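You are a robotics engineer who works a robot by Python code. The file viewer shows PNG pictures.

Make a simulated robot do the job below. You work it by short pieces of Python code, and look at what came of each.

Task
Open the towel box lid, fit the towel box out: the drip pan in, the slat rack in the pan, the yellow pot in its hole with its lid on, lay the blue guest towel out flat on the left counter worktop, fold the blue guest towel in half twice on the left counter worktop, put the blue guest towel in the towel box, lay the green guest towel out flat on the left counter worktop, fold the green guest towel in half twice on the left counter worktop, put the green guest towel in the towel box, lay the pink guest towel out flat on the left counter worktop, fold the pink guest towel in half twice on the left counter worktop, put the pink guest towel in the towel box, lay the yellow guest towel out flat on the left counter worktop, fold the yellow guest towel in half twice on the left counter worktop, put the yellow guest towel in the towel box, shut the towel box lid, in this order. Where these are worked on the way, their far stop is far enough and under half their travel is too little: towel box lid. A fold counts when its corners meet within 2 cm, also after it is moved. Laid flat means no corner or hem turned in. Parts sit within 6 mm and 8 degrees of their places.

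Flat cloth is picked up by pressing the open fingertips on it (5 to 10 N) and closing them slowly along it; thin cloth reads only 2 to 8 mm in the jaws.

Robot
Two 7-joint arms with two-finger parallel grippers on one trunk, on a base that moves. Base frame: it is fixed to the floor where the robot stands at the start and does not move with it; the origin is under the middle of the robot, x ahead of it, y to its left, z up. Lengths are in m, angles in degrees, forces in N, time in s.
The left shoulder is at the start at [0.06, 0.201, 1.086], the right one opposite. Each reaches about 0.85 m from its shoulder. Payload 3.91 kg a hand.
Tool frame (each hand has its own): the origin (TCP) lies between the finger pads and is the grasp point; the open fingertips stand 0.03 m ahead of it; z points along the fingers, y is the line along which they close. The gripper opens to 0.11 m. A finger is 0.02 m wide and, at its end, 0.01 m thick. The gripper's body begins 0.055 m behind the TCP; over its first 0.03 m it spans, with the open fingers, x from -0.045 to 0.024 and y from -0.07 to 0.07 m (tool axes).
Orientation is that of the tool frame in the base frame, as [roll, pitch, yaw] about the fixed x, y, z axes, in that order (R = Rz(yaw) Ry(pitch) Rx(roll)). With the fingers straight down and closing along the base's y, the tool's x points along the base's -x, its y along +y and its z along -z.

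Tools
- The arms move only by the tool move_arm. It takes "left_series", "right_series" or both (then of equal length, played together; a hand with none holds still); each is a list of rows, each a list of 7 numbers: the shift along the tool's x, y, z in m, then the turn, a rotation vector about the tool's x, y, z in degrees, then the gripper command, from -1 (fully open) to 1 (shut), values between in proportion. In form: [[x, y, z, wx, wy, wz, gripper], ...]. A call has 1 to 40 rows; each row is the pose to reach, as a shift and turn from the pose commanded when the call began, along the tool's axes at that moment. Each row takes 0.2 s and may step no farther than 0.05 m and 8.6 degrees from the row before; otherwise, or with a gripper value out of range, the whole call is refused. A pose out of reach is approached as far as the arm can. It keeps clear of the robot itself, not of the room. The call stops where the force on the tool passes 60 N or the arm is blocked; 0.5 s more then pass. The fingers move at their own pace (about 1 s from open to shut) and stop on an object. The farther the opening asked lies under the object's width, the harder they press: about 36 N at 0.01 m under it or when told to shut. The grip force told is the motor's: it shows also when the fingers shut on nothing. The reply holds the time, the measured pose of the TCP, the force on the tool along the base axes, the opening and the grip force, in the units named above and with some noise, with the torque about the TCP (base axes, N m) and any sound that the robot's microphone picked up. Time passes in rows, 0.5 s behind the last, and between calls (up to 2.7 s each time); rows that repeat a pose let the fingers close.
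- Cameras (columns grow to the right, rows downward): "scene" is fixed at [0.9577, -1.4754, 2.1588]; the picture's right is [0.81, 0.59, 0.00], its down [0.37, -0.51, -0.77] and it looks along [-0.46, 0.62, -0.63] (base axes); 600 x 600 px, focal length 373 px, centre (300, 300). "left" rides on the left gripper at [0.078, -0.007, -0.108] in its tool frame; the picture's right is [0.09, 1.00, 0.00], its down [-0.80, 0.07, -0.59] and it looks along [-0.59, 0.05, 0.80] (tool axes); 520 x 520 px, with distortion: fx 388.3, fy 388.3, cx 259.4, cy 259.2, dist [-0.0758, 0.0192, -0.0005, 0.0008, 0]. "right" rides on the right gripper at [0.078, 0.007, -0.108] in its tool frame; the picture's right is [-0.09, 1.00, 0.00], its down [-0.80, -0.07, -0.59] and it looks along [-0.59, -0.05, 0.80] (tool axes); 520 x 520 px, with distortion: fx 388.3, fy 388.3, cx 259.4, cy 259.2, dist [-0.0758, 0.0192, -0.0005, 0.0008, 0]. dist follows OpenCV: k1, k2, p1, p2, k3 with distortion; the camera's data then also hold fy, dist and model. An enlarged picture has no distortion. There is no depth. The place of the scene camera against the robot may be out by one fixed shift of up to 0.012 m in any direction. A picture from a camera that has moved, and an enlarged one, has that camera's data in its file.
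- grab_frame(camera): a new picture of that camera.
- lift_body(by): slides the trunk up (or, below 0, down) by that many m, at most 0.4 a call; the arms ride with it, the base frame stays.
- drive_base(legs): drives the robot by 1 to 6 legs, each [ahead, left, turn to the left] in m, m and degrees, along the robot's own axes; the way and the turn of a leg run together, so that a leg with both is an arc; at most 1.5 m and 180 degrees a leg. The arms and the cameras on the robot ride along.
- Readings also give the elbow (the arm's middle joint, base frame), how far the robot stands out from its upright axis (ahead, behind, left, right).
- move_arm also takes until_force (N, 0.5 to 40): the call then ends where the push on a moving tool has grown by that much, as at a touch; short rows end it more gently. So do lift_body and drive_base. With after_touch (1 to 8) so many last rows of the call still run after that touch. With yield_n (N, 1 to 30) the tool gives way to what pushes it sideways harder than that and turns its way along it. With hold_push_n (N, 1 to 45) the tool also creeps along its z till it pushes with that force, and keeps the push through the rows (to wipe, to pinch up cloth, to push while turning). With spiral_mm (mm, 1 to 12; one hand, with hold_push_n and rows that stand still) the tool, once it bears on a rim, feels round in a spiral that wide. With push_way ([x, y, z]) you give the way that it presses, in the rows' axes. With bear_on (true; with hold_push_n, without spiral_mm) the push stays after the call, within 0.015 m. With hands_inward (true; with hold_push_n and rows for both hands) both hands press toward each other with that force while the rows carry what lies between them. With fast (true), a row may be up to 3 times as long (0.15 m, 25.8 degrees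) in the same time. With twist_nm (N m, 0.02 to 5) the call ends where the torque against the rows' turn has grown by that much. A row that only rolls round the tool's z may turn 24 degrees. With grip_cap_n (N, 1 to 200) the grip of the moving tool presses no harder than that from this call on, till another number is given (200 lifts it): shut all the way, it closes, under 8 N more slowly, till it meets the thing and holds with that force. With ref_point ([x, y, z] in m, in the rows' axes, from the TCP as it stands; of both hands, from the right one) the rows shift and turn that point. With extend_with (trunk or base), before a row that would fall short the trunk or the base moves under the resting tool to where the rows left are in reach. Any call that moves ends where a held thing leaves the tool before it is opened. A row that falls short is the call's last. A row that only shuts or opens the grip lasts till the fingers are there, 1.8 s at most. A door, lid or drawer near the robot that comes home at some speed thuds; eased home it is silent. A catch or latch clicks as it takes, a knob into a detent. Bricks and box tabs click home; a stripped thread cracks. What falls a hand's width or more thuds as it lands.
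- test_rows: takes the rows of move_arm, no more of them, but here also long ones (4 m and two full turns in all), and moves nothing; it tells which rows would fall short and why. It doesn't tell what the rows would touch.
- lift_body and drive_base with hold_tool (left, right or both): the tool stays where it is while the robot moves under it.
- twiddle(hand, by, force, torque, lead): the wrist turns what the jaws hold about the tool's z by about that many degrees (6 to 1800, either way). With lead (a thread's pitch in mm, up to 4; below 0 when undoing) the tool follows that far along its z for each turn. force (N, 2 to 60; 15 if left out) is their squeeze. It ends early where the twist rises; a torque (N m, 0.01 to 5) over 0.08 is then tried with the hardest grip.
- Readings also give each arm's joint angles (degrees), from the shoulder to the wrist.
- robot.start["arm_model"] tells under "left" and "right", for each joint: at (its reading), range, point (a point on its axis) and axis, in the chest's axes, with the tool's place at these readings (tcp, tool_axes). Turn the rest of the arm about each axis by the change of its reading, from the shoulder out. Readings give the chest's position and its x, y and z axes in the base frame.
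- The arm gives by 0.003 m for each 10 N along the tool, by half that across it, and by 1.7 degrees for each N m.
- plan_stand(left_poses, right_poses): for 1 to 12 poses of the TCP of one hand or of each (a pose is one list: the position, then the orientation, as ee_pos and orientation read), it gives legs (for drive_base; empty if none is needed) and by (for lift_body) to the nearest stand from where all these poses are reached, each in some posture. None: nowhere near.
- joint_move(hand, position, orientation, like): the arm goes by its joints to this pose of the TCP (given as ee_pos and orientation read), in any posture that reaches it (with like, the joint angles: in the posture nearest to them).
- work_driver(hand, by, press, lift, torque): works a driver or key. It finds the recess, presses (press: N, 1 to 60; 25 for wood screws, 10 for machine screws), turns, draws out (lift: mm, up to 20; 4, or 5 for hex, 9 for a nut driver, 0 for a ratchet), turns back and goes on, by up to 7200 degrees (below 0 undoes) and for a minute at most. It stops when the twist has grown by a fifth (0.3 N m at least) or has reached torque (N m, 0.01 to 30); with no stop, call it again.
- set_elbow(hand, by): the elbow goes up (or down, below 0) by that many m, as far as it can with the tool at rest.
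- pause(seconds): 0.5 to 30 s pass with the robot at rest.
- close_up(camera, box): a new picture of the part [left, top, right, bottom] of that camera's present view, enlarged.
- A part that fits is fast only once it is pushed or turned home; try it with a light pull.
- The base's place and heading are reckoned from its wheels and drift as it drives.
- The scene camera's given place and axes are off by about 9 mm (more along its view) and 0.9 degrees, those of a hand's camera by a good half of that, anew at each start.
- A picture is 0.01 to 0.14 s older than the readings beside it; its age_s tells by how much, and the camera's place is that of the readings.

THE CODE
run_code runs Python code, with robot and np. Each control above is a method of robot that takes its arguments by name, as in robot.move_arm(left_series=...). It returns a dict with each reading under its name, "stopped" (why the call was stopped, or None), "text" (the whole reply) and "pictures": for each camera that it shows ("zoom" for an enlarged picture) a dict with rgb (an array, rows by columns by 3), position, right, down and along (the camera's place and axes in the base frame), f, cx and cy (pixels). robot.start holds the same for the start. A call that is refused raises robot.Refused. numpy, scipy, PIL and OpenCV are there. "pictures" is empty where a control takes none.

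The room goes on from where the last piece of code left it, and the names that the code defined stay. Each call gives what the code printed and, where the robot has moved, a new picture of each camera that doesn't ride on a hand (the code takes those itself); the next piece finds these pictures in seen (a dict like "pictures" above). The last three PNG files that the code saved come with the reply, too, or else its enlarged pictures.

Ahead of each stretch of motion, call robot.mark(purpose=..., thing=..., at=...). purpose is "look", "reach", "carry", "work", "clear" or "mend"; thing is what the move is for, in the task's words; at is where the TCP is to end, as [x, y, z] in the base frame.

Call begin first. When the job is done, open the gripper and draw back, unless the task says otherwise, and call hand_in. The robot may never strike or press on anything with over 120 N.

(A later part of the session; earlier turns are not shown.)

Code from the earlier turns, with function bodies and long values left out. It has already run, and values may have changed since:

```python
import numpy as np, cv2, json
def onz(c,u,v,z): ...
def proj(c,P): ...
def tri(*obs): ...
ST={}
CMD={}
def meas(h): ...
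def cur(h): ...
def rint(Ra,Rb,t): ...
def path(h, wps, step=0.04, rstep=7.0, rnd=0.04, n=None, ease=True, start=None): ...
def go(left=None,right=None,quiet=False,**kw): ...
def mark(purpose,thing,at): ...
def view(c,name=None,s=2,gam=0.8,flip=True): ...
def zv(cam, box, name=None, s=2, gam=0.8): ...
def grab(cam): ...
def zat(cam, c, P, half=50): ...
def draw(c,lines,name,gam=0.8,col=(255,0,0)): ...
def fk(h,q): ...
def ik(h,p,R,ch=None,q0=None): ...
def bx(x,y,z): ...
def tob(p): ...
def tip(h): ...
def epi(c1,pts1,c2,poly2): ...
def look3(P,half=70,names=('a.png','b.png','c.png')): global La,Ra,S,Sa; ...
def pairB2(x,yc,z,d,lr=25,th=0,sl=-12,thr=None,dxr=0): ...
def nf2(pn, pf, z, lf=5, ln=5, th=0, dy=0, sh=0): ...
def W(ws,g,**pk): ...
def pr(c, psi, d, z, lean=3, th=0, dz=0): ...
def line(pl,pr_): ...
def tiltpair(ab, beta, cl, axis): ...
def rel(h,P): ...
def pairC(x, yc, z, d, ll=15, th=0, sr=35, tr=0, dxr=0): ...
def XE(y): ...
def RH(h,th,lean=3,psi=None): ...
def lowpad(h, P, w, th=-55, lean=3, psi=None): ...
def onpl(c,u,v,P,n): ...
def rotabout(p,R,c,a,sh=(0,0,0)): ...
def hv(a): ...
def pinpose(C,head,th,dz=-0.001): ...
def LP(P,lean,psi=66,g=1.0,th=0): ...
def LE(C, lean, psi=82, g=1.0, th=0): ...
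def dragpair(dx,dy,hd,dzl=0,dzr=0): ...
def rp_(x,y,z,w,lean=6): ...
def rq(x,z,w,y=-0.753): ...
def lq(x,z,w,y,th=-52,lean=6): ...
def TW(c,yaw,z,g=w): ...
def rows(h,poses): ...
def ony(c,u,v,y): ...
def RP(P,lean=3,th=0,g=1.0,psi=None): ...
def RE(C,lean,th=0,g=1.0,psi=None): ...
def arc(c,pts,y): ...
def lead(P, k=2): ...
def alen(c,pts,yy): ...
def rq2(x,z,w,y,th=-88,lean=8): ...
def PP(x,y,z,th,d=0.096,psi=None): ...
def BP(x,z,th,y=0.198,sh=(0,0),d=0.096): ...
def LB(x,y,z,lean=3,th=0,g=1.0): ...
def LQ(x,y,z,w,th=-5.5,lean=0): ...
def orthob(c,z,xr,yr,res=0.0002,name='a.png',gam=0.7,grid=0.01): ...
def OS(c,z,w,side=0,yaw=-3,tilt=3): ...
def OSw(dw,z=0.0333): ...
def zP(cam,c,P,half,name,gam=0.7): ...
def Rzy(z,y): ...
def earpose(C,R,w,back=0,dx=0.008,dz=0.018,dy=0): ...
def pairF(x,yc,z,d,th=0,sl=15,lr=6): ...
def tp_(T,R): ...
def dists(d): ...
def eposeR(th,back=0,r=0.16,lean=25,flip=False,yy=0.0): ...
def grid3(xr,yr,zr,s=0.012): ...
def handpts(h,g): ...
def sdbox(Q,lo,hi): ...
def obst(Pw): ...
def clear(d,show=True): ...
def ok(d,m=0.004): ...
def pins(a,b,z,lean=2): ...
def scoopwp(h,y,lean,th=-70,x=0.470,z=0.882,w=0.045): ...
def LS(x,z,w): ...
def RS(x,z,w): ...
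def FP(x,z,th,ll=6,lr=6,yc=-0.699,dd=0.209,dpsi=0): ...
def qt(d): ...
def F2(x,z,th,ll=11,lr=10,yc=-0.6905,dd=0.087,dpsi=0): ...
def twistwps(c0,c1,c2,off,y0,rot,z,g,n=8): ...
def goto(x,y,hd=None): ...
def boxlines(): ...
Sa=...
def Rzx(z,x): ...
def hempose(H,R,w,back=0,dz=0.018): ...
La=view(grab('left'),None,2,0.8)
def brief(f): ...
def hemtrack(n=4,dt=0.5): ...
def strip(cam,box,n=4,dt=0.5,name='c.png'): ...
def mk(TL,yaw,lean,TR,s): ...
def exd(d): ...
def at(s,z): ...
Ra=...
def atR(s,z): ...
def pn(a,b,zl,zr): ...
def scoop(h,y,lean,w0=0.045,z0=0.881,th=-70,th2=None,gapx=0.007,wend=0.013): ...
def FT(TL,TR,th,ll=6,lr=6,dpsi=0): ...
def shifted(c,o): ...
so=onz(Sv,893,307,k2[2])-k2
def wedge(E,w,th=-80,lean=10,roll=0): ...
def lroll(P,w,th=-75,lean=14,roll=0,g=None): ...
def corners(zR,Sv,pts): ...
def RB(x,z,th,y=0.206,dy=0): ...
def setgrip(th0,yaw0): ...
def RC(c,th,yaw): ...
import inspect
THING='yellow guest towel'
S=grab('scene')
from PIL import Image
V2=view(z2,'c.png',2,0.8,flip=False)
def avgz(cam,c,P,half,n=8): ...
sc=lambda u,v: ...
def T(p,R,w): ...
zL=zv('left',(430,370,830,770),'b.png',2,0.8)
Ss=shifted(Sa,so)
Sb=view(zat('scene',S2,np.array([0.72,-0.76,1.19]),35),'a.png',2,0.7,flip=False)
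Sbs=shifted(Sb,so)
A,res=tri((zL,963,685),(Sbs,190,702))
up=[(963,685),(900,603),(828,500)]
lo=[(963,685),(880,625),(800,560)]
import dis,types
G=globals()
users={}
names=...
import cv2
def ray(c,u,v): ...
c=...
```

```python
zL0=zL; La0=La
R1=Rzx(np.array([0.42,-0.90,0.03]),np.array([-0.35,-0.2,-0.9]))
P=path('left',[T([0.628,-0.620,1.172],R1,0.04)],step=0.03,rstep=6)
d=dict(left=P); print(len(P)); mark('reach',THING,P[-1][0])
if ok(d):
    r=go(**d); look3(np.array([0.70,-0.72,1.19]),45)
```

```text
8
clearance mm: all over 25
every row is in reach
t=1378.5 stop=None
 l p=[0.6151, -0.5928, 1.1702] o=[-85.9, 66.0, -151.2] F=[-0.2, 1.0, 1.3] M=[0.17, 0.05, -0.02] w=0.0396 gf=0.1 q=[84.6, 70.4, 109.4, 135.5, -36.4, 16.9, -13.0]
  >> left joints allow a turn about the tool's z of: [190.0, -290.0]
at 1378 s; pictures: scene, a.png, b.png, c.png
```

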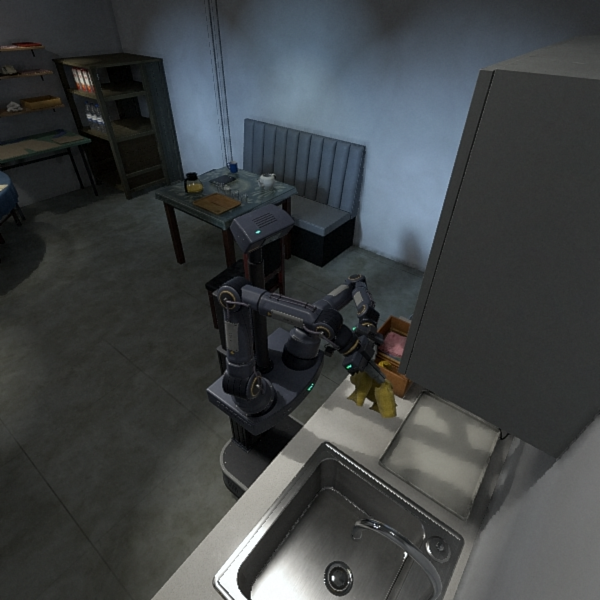

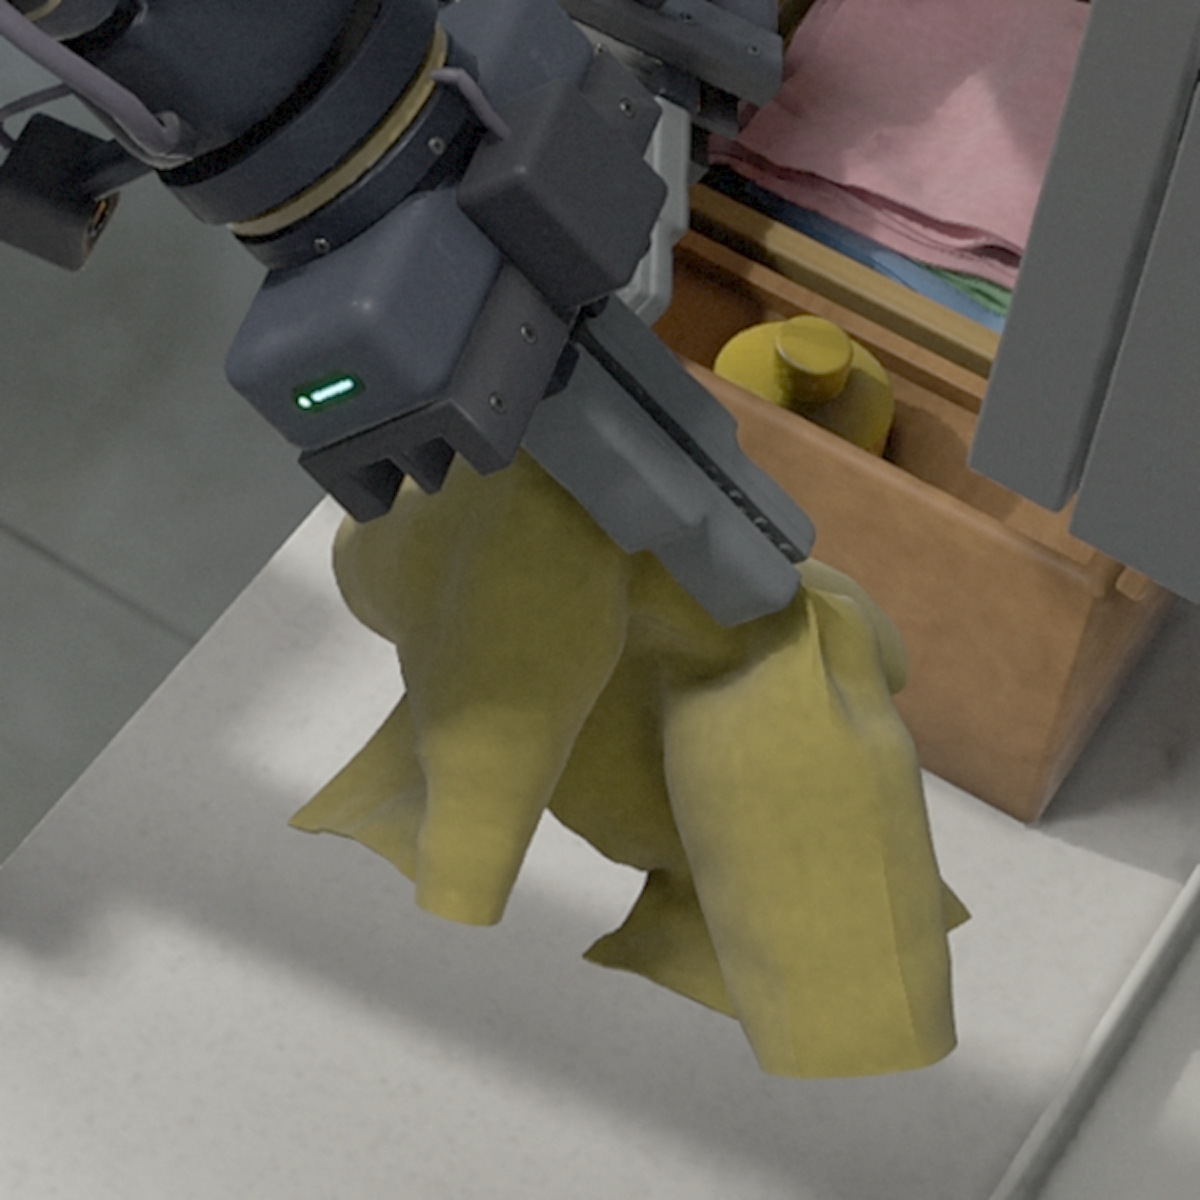

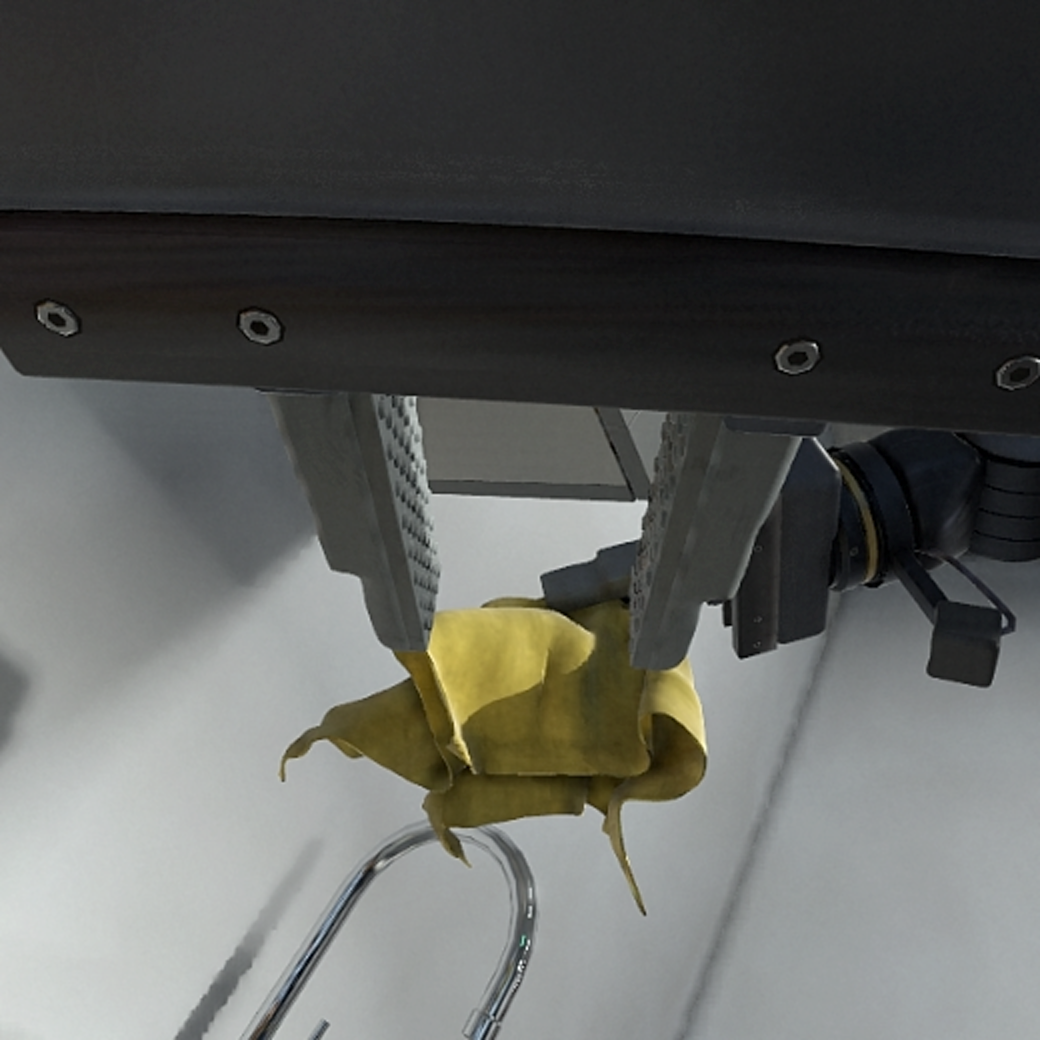

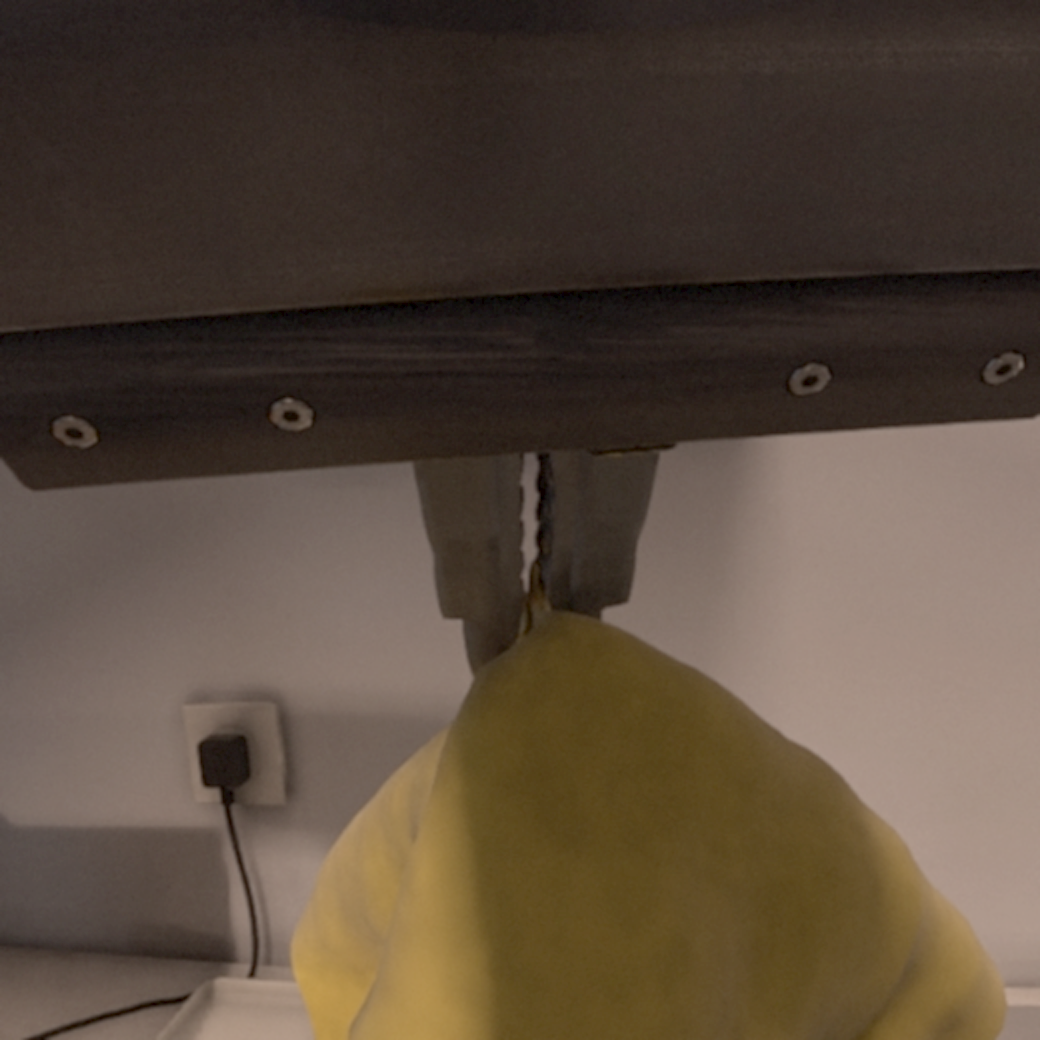

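```python
zL=zv('left',(370,620,570,820),'b.png',2,0.8)
print(tri((La0,595,607),(La,472,772)))
print('A',tri((La0,803,633),(La,645,914)),'C',tri((La0,461,677),(La,283,781)))
Image.fromarray(zL0['rgb'][380:780,180:580]).resize((1000,1000),Image.BICUBIC).save('a.png')
```

```text
(array([ 0.7119, -0.7414,  1.1785]), [0.0003, 0.0003])
A (array([ 0.6584, -0.8134,  1.1747]), [0.0006, 0.0006]) C (array([ 0.7783, -0.7284,  1.1435]), [0.0001, 0.0001])
at 1378 s; pictures: b.png, a.png
```

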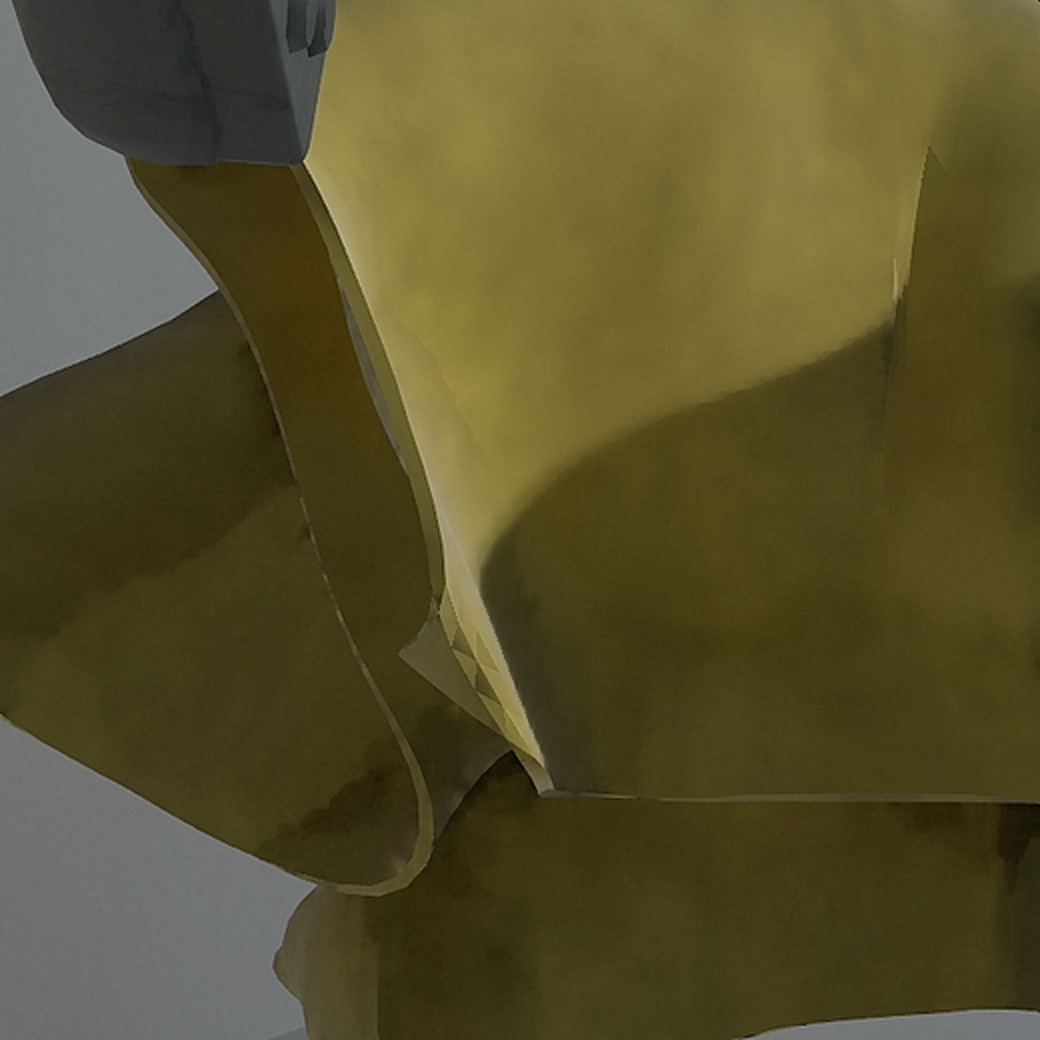

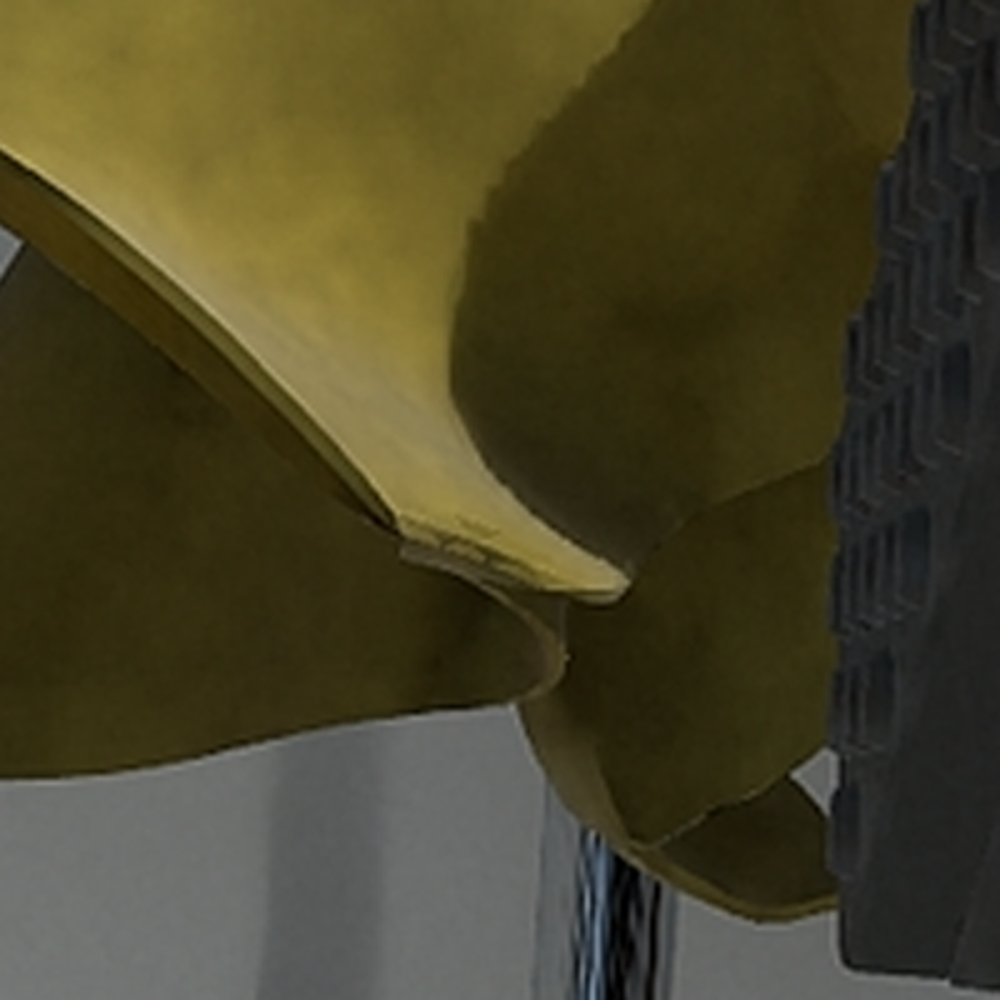

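```python
nz=lambda v:np.array(v,float)/np.linalg.norm(v)
e1=nz([0.24,0.87,0.44]); e2=nz([0.70,-0.33,0.64]); nA=nz(np.cross(e1,e2))
A=np.array([0.6586,-0.813,1.1745])
def Rear(al):
    e1p=nz(e1-e2*(e1@e2)); a=np.radians(al)
    z=e2*np.cos(a)-e1p*np.sin(a); x=-(e1p*np.cos(a)+e2*np.sin(a)); return Rzx(z,x)
for al in (0,12,25):
    RA=Rear(al); print(al,np.round(RA.T,2))
    pre_=earpose(A,RA,0.036,back=0.055); fin=earpose(A,RA,0.03)
    mid=T([0.615,-0.71,1.15],rint(R1,RA,0.55),0.04)
    P=path('left',[mid,pre_,fin],step=0.03,rstep=7); d=dict(left=P); print(len(P),np.round(fin[0],3)); ok(d)
```

```text
0 [[-0.13 -0.93 -0.34]
 [ 0.71  0.16 -0.69]
 [ 0.7  -0.33  0.64]]
12 [ 0.651 -0.802  1.17 ]
clearance mm: all over 25
every row is in reach
12 [[-0.27 -0.84 -0.47]
 [ 0.71  0.16 -0.69]
 [ 0.66 -0.52  0.55]]
10 [ 0.653 -0.8    1.172]
clearance mm: all over 25
every row is in reach
25 [[-0.41 -0.71 -0.58]
 [ 0.71  0.16 -0.69]
 [ 0.58 -0.69  0.43]]
10 [ 0.655 -0.799  1.174]
clearance mm: all over 25
every row is in reach
at 1378 s; pictures: scene
```

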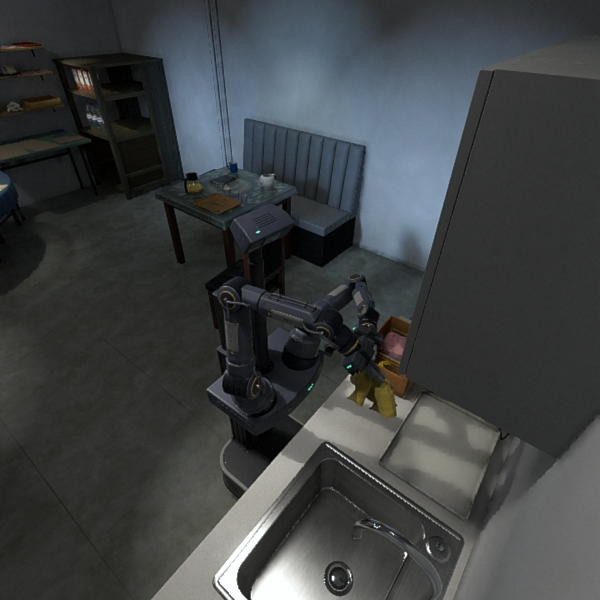

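```python
RA=Rear(10)
pre_=earpose(A,RA,0.034,back=0.045)
mid=T([0.615,-0.71,1.15],rint(R1,RA,0.55),0.038)
P=path('left',[mid,pre_],step=0.03,rstep=7); d=dict(left=P); mark('reach',THING,earpose(A,RA,0.03)[0])
if ok(d):
    r=go(**d); print(ST['left_elbow']); look3(np.array([0.68,-0.80,1.19]),35)
```

```text
clearance mm: all over 25
every row is in reach
t=1381.0 stop=stopped in row 7 (left hand): the arm was blocked; the commanded pose is now the measured one
 l p=[0.6037, -0.6965, 1.1433] o=[-56.1, 45.2, -116.0] F=[-0.2, 1.1, 0.9] M=[0.16, 0.06, -0.07] w=0.0356 gf=0.2 q=[49.6, 74.2, 69.1, 147.5, -40.0, -53.5, -25.5]
  >> left joints allow a turn about the tool's z of: [210.0, -260.0] | the left forearm leant on something, up to 57 N | hardest press of base, trunk or arm so far: 44 N | stops so far: 1 | stopped in row 7 (left hand): the arm was blocked; the commanded pose is now the measured one
[0.531, -0.242, 1.088]
at 1382 s; hardest press of base, trunk or arm so far: 44 N; pictures: scene, a.png, b.png, c.png
```

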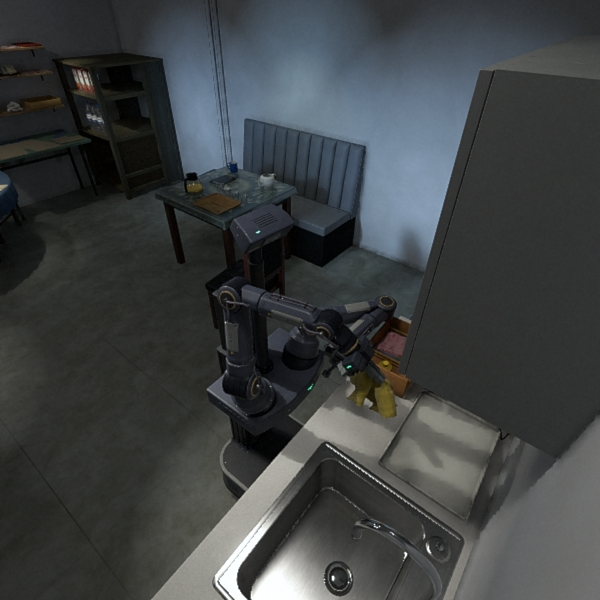

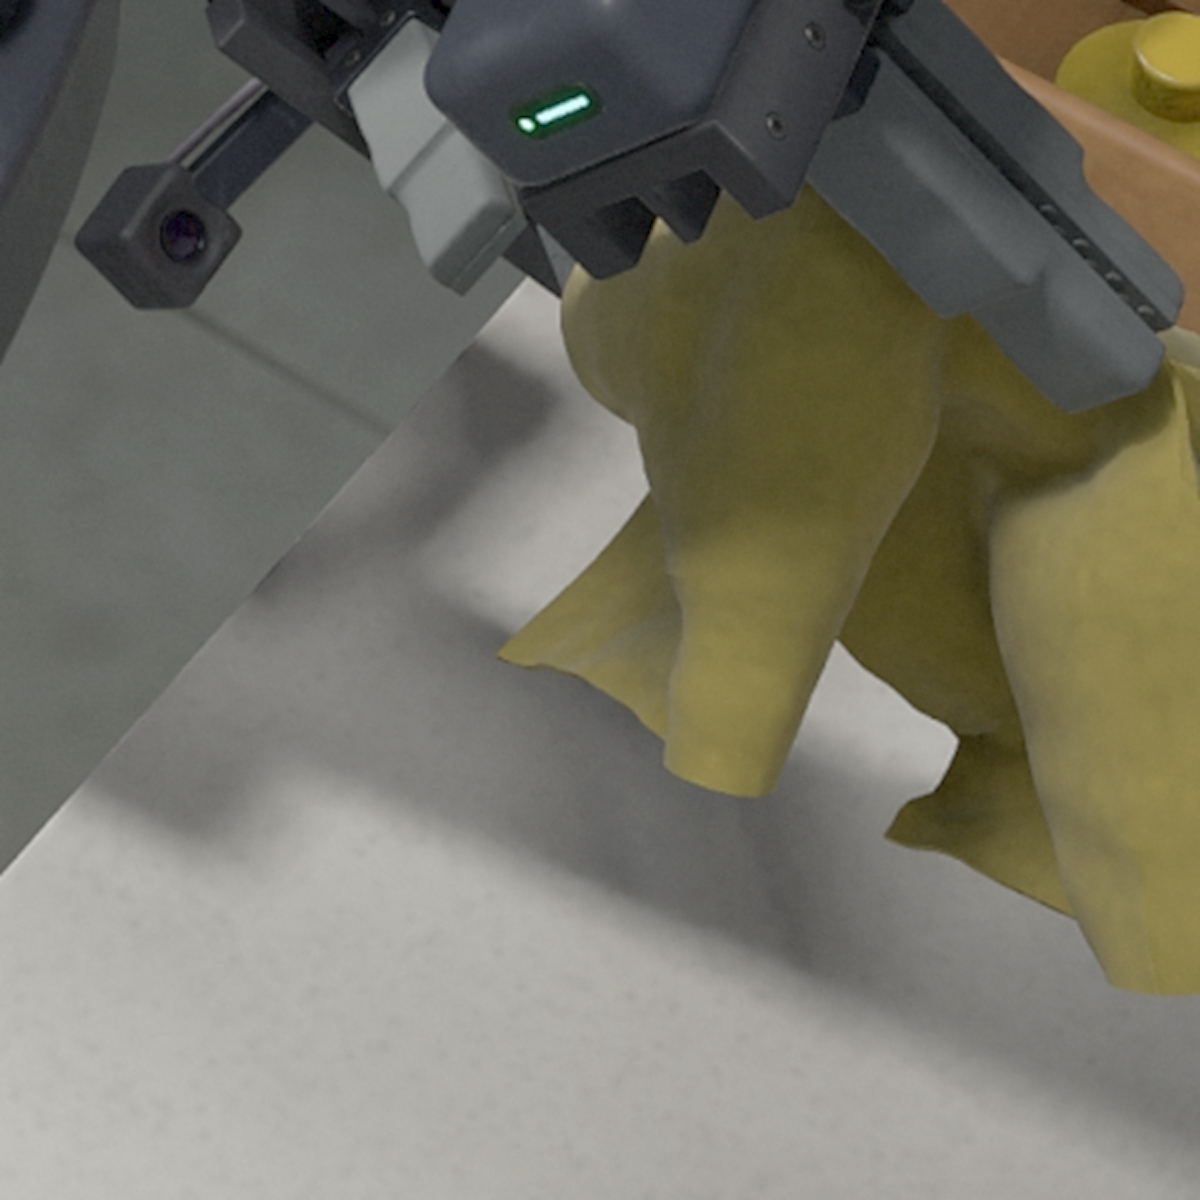

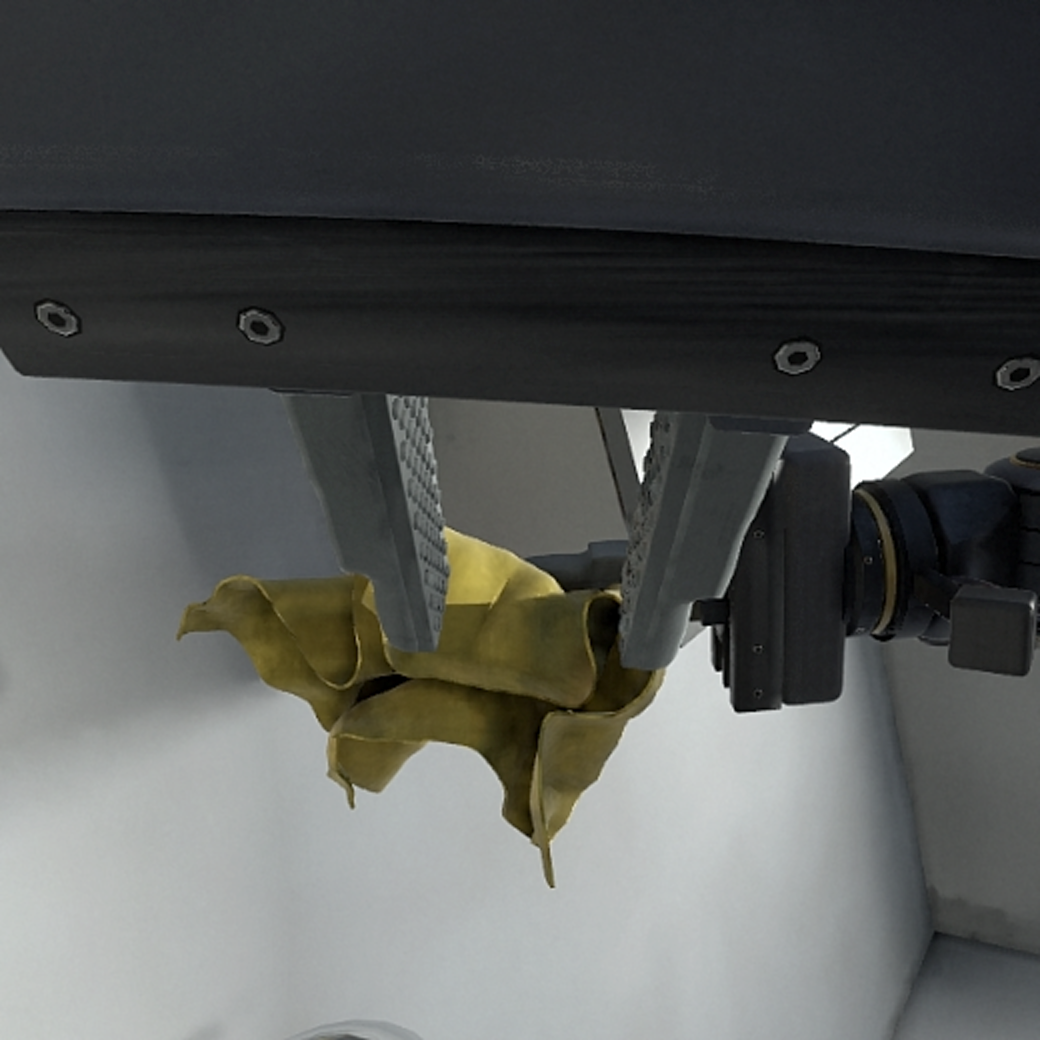

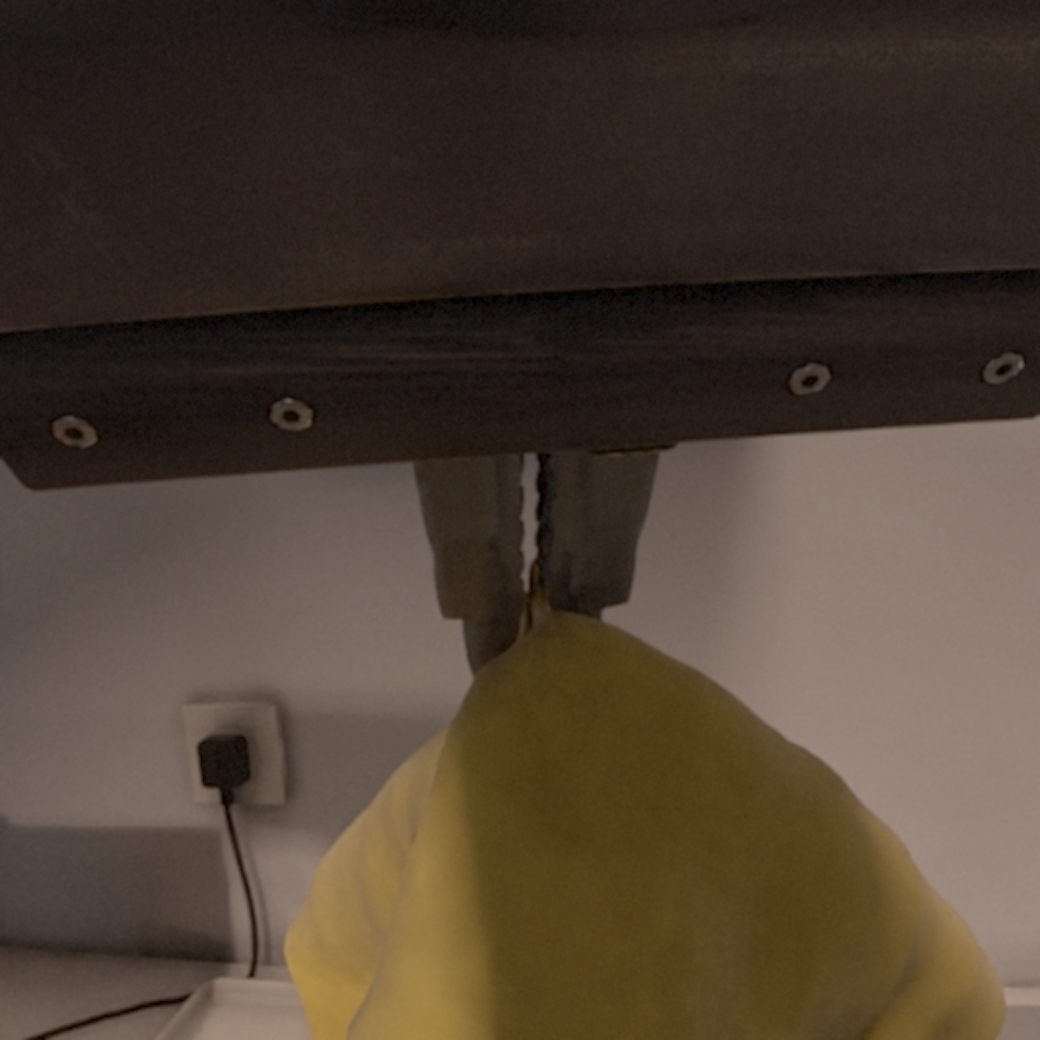

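```python
print(r['text'])
Sx=view(zat('scene',S,bx(0.06,0.13,0.08),50),'a.png',2,0.7,flip=False)
draw(shifted(Sx,so),boxlines(),'b.png')
p_,R_=meas('left'); wr=p_-0.205*R_[:,2]; print('wrist',wr,tob(wr),'elbow',tob(np.array(ST['left_elbow'])))
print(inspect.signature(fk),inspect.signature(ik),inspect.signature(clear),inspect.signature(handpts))
```

```text
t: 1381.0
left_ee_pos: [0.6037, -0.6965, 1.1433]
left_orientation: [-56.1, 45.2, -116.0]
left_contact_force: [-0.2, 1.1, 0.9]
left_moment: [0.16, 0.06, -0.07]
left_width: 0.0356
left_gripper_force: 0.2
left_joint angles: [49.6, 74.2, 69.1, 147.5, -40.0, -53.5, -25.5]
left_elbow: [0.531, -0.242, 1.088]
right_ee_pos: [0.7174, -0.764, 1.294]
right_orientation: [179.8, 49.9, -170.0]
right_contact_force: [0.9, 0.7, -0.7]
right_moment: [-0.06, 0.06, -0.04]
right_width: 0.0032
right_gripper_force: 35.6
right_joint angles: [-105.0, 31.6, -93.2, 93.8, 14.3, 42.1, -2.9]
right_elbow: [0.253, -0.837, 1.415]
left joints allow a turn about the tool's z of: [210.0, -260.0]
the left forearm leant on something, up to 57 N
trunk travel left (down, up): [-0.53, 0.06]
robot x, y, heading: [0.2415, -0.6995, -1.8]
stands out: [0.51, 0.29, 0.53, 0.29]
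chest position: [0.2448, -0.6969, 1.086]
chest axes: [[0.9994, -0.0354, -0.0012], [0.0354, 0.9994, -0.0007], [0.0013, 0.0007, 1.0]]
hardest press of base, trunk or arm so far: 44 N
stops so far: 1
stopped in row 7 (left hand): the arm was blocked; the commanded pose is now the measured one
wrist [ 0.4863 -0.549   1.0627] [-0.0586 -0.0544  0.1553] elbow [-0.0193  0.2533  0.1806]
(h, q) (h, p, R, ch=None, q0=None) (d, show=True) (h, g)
at 1382 s; hardest press of base, trunk or arm so far: 44 N; pictures: a.png, b.png
```

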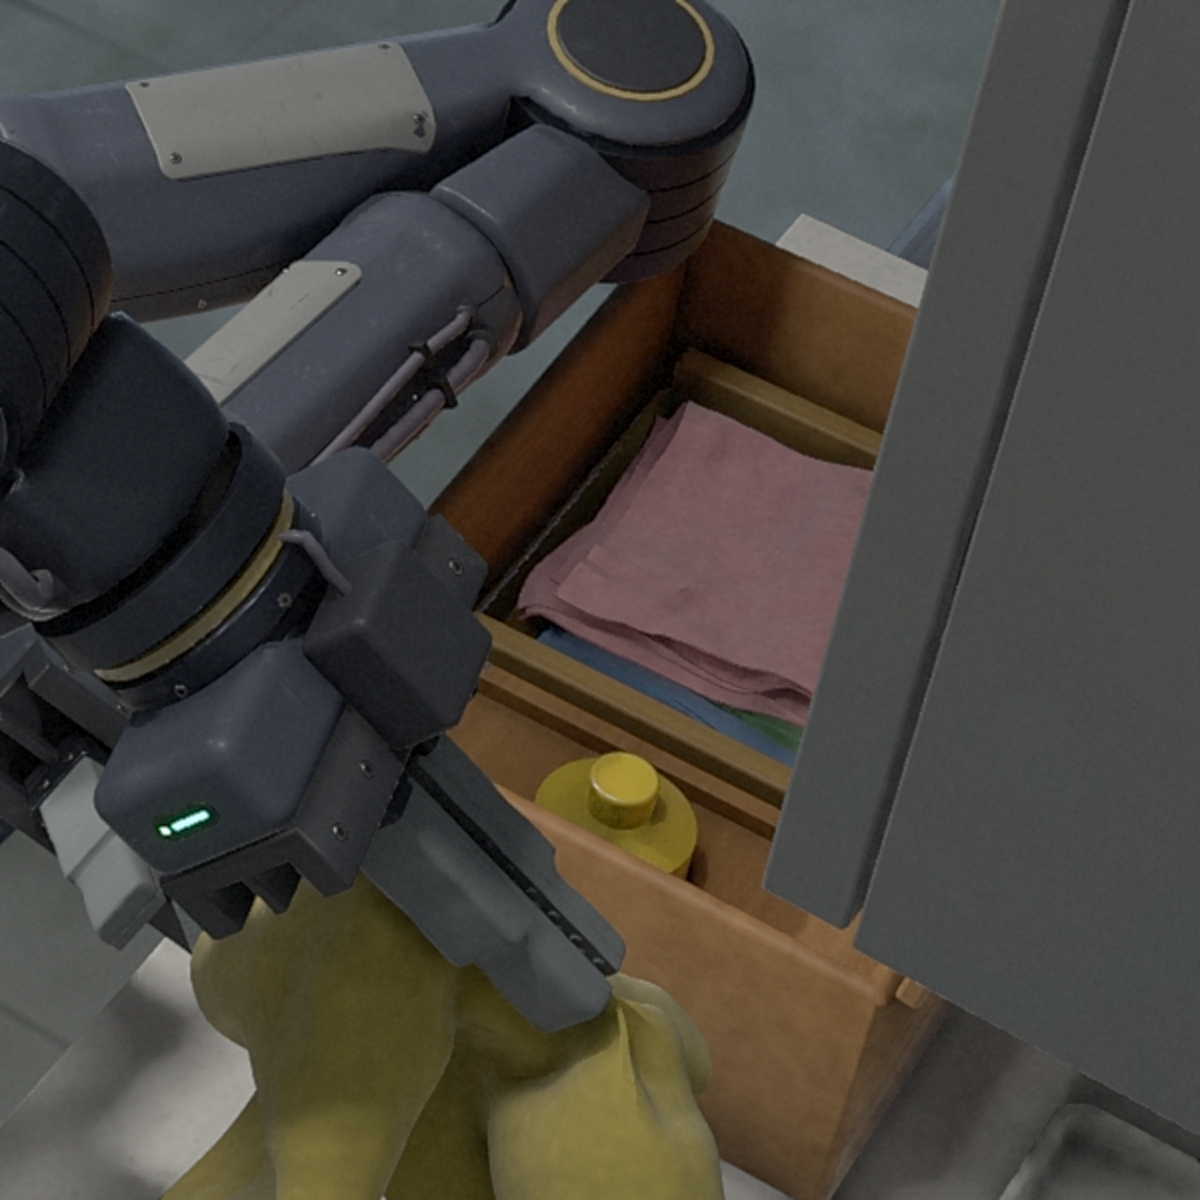

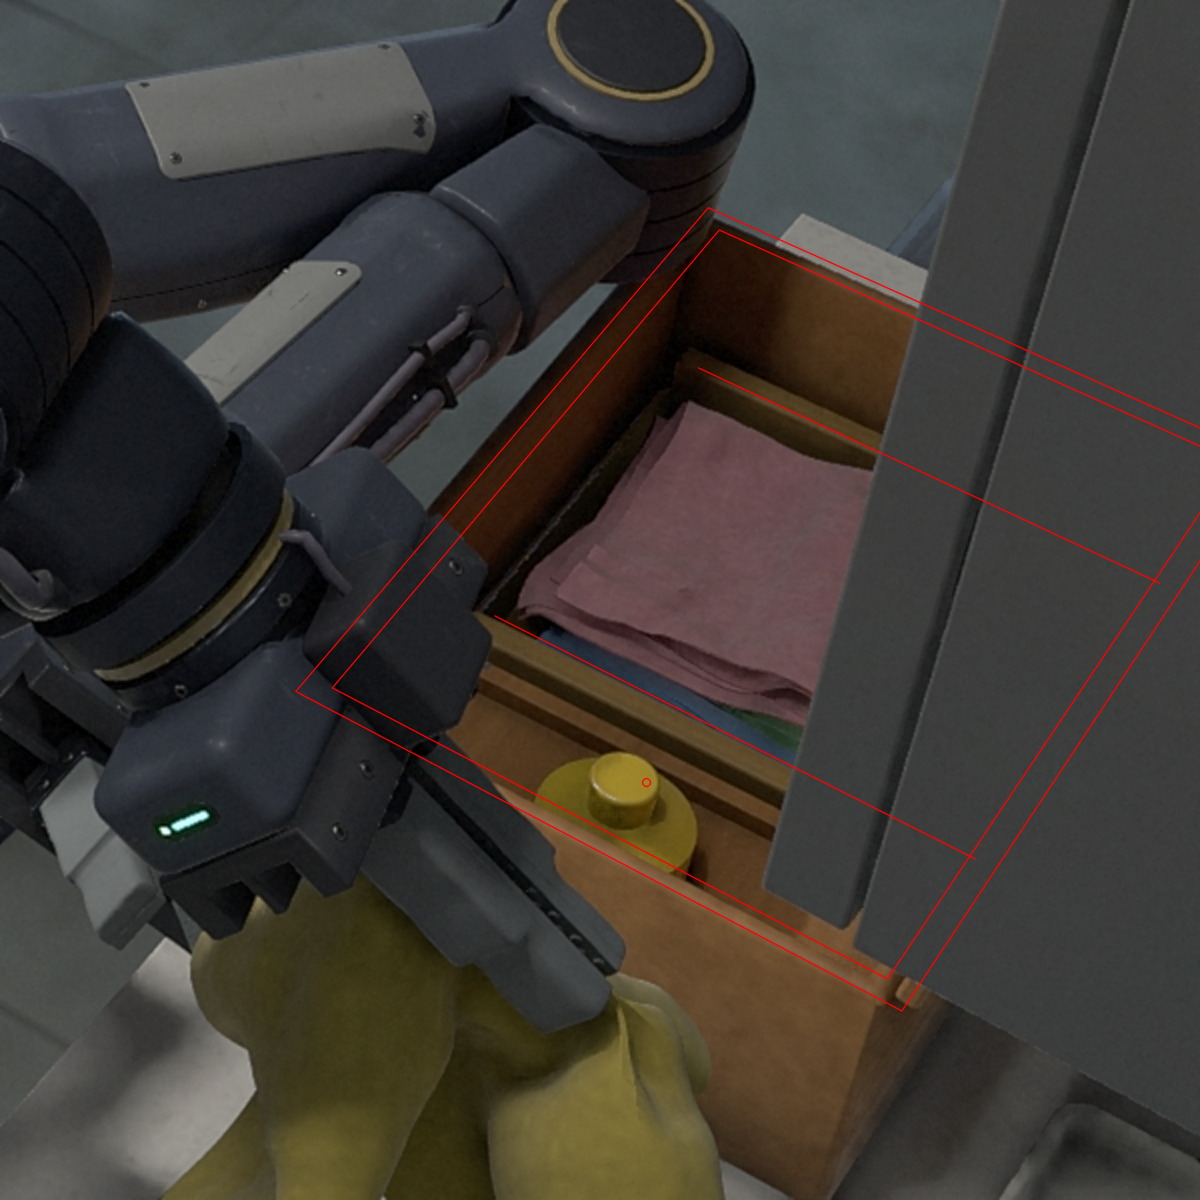

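```python
am=robot.start['arm_model']['left']
print([ (j['range']) for j in (am['joints'] if 'joints' in am else [v for k,v in am.items() if isinstance(v,dict)])] if isinstance(am,dict) else am)
mark('mend','towel box',meas('left')[0])
r=robot.set_elbow(hand='left',by=0.13)
print(r['text'])
for k,v in r.items():
    if k not in('pictures','text'): ST[k]=v
print(cur('left'),meas('left'))
```

```text
[]
t: 1383.6
left_ee_pos: [0.6039, -0.6962, 1.1431]
left_orientation: [-56.1, 45.2, -116.0]
left_contact_force: [0.0, 1.1, 0.8]
left_moment: [0.14, 0.05, -0.07]
left_width: 0.0356
left_gripper_force: 0.0
left_joint angles: [36.9, 53.3, 52.8, 147.5, -46.1, -71.1, -4.2]
left_elbow: [0.535, -0.284, 1.219]
right_ee_pos: [0.7175, -0.7638, 1.2937]
right_orientation: [179.8, 49.9, -170.0]
right_contact_force: [1.1, 0.7, -0.7]
right_moment: [-0.06, 0.09, -0.02]
right_width: 0.0032
right_gripper_force: 35.7
right_joint angles: [-105.0, 31.6, -93.2, 93.7, 14.3, 42.2, -2.9]
right_elbow: [0.253, -0.837, 1.415]
trunk travel left (down, up): [-0.53, 0.06]
robot x, y, heading: [0.2415, -0.6993, -1.8]
stands out: [0.51, 0.29, 0.5, 0.29]
chest position: [0.2449, -0.6967, 1.0853]
chest axes: [[0.9994, -0.0352, -0.0013], [0.0352, 0.9994, -0.0007], [0.0013, 0.0006, 1.0]]
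hardest press of base, trunk or arm so far: 44 N
stops so far: 1
(array([ 0.6039, -0.6962,  1.1431]), array([[-0.3089,  0.7595,  0.5725],
       [-0.6333,  0.2848, -0.7196],
       [-0.7096, -0.5849,  0.393 ]])) (array([ 0.6039, -0.6962,  1.1431]), array([[-0.3089,  0.7595,  0.5725],
       [-0.6333,  0.2848, -0.7196],
       [-0.7096, -0.5849,  0.393 ]]))
at 1384 s; hardest press of base, trunk or arm so far: 44 N; pictures: scene
```

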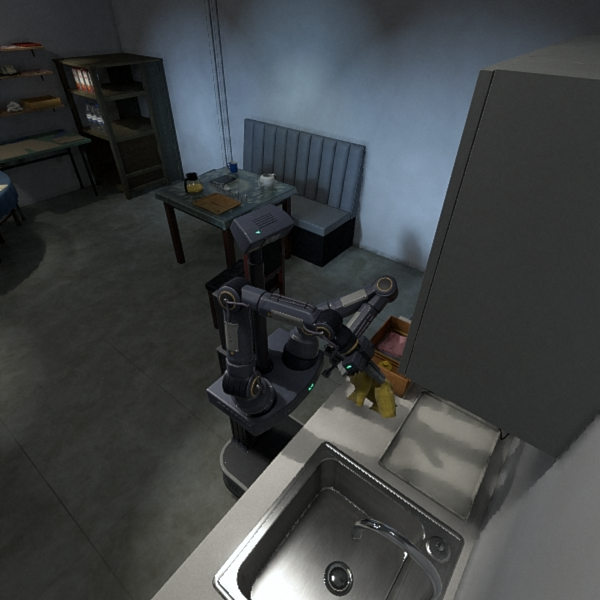

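```python
S=grab('scene')
z3=zat('scene',S,bx(0.08,0.2,0.05),45); V3=view(z3,None,2,0.8,flip=False)
a=cv2.cvtColor(V2['rgb'],cv2.COLOR_RGB2GRAY).astype(np.float32); b=cv2.cvtColor(V3['rgb'],cv2.COLOR_RGB2GRAY).astype(np.float32)
for nm,(x0,y0,x1,y1) in dict(pot=(400,800,590,960),rail=(620,380,780,500),pink=(450,600,690,800)).items():
    m=cv2.matchTemplate(b[y0-30:y1+30,x0-30:x1+30],a[y0:y1,x0:x1],cv2.TM_CCOEFF_NORMED); j=np.unravel_index(m.argmax(),m.shape); print(nm,j[1]-30,j[0]-30,round(float(m.max()),2),'mm/px',round(1.65/V2['f']*1000,2))
Image.fromarray(np.hstack([V2['rgb'][300:1100,50:800],V3['rgb'][300:1100,50:800]])).save('a.png')
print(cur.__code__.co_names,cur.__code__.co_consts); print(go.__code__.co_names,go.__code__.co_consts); print(CMD)
print(type(am),am if len(str(am))<2500 else str(am)[:2500])
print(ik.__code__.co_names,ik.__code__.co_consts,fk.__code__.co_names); print(fk('left',ST['left_joint angles']))
```

```text
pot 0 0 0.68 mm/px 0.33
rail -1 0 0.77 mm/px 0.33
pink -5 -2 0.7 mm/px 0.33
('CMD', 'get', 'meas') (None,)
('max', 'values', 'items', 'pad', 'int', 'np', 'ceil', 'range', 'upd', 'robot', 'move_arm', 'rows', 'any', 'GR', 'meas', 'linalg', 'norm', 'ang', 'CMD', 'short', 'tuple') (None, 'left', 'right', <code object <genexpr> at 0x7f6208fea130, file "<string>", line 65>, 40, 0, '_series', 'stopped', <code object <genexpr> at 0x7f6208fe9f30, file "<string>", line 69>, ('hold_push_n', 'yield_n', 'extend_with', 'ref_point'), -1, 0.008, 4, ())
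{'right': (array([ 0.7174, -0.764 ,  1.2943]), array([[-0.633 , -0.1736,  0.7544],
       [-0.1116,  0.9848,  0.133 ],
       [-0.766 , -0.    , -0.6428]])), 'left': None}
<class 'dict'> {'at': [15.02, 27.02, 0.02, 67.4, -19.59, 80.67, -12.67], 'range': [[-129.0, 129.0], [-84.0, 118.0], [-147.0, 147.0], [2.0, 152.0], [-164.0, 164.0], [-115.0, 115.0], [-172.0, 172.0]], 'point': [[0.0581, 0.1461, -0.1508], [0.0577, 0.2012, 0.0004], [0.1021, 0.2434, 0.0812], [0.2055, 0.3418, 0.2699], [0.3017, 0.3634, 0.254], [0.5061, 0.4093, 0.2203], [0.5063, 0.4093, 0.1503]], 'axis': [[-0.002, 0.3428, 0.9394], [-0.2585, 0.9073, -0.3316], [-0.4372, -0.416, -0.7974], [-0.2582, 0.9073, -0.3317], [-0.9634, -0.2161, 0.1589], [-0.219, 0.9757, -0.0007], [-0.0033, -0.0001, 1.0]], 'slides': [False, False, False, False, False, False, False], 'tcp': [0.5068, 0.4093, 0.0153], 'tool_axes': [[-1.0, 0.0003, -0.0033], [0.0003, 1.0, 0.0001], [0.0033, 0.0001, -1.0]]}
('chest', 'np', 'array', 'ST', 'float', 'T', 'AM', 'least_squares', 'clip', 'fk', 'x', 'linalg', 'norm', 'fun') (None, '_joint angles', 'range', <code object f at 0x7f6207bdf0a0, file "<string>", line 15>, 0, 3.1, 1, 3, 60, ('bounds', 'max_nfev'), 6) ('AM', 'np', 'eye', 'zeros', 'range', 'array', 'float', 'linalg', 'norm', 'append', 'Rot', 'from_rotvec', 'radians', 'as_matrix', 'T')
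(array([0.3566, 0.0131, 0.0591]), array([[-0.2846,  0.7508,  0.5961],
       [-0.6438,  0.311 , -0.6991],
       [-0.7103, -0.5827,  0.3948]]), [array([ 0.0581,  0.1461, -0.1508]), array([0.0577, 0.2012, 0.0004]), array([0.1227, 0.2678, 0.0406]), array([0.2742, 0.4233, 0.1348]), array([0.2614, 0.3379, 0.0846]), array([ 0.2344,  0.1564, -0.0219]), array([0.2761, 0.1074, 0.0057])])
at 1384 s; hardest press of base, trunk or arm so far: 44 N; pictures: a.png
```

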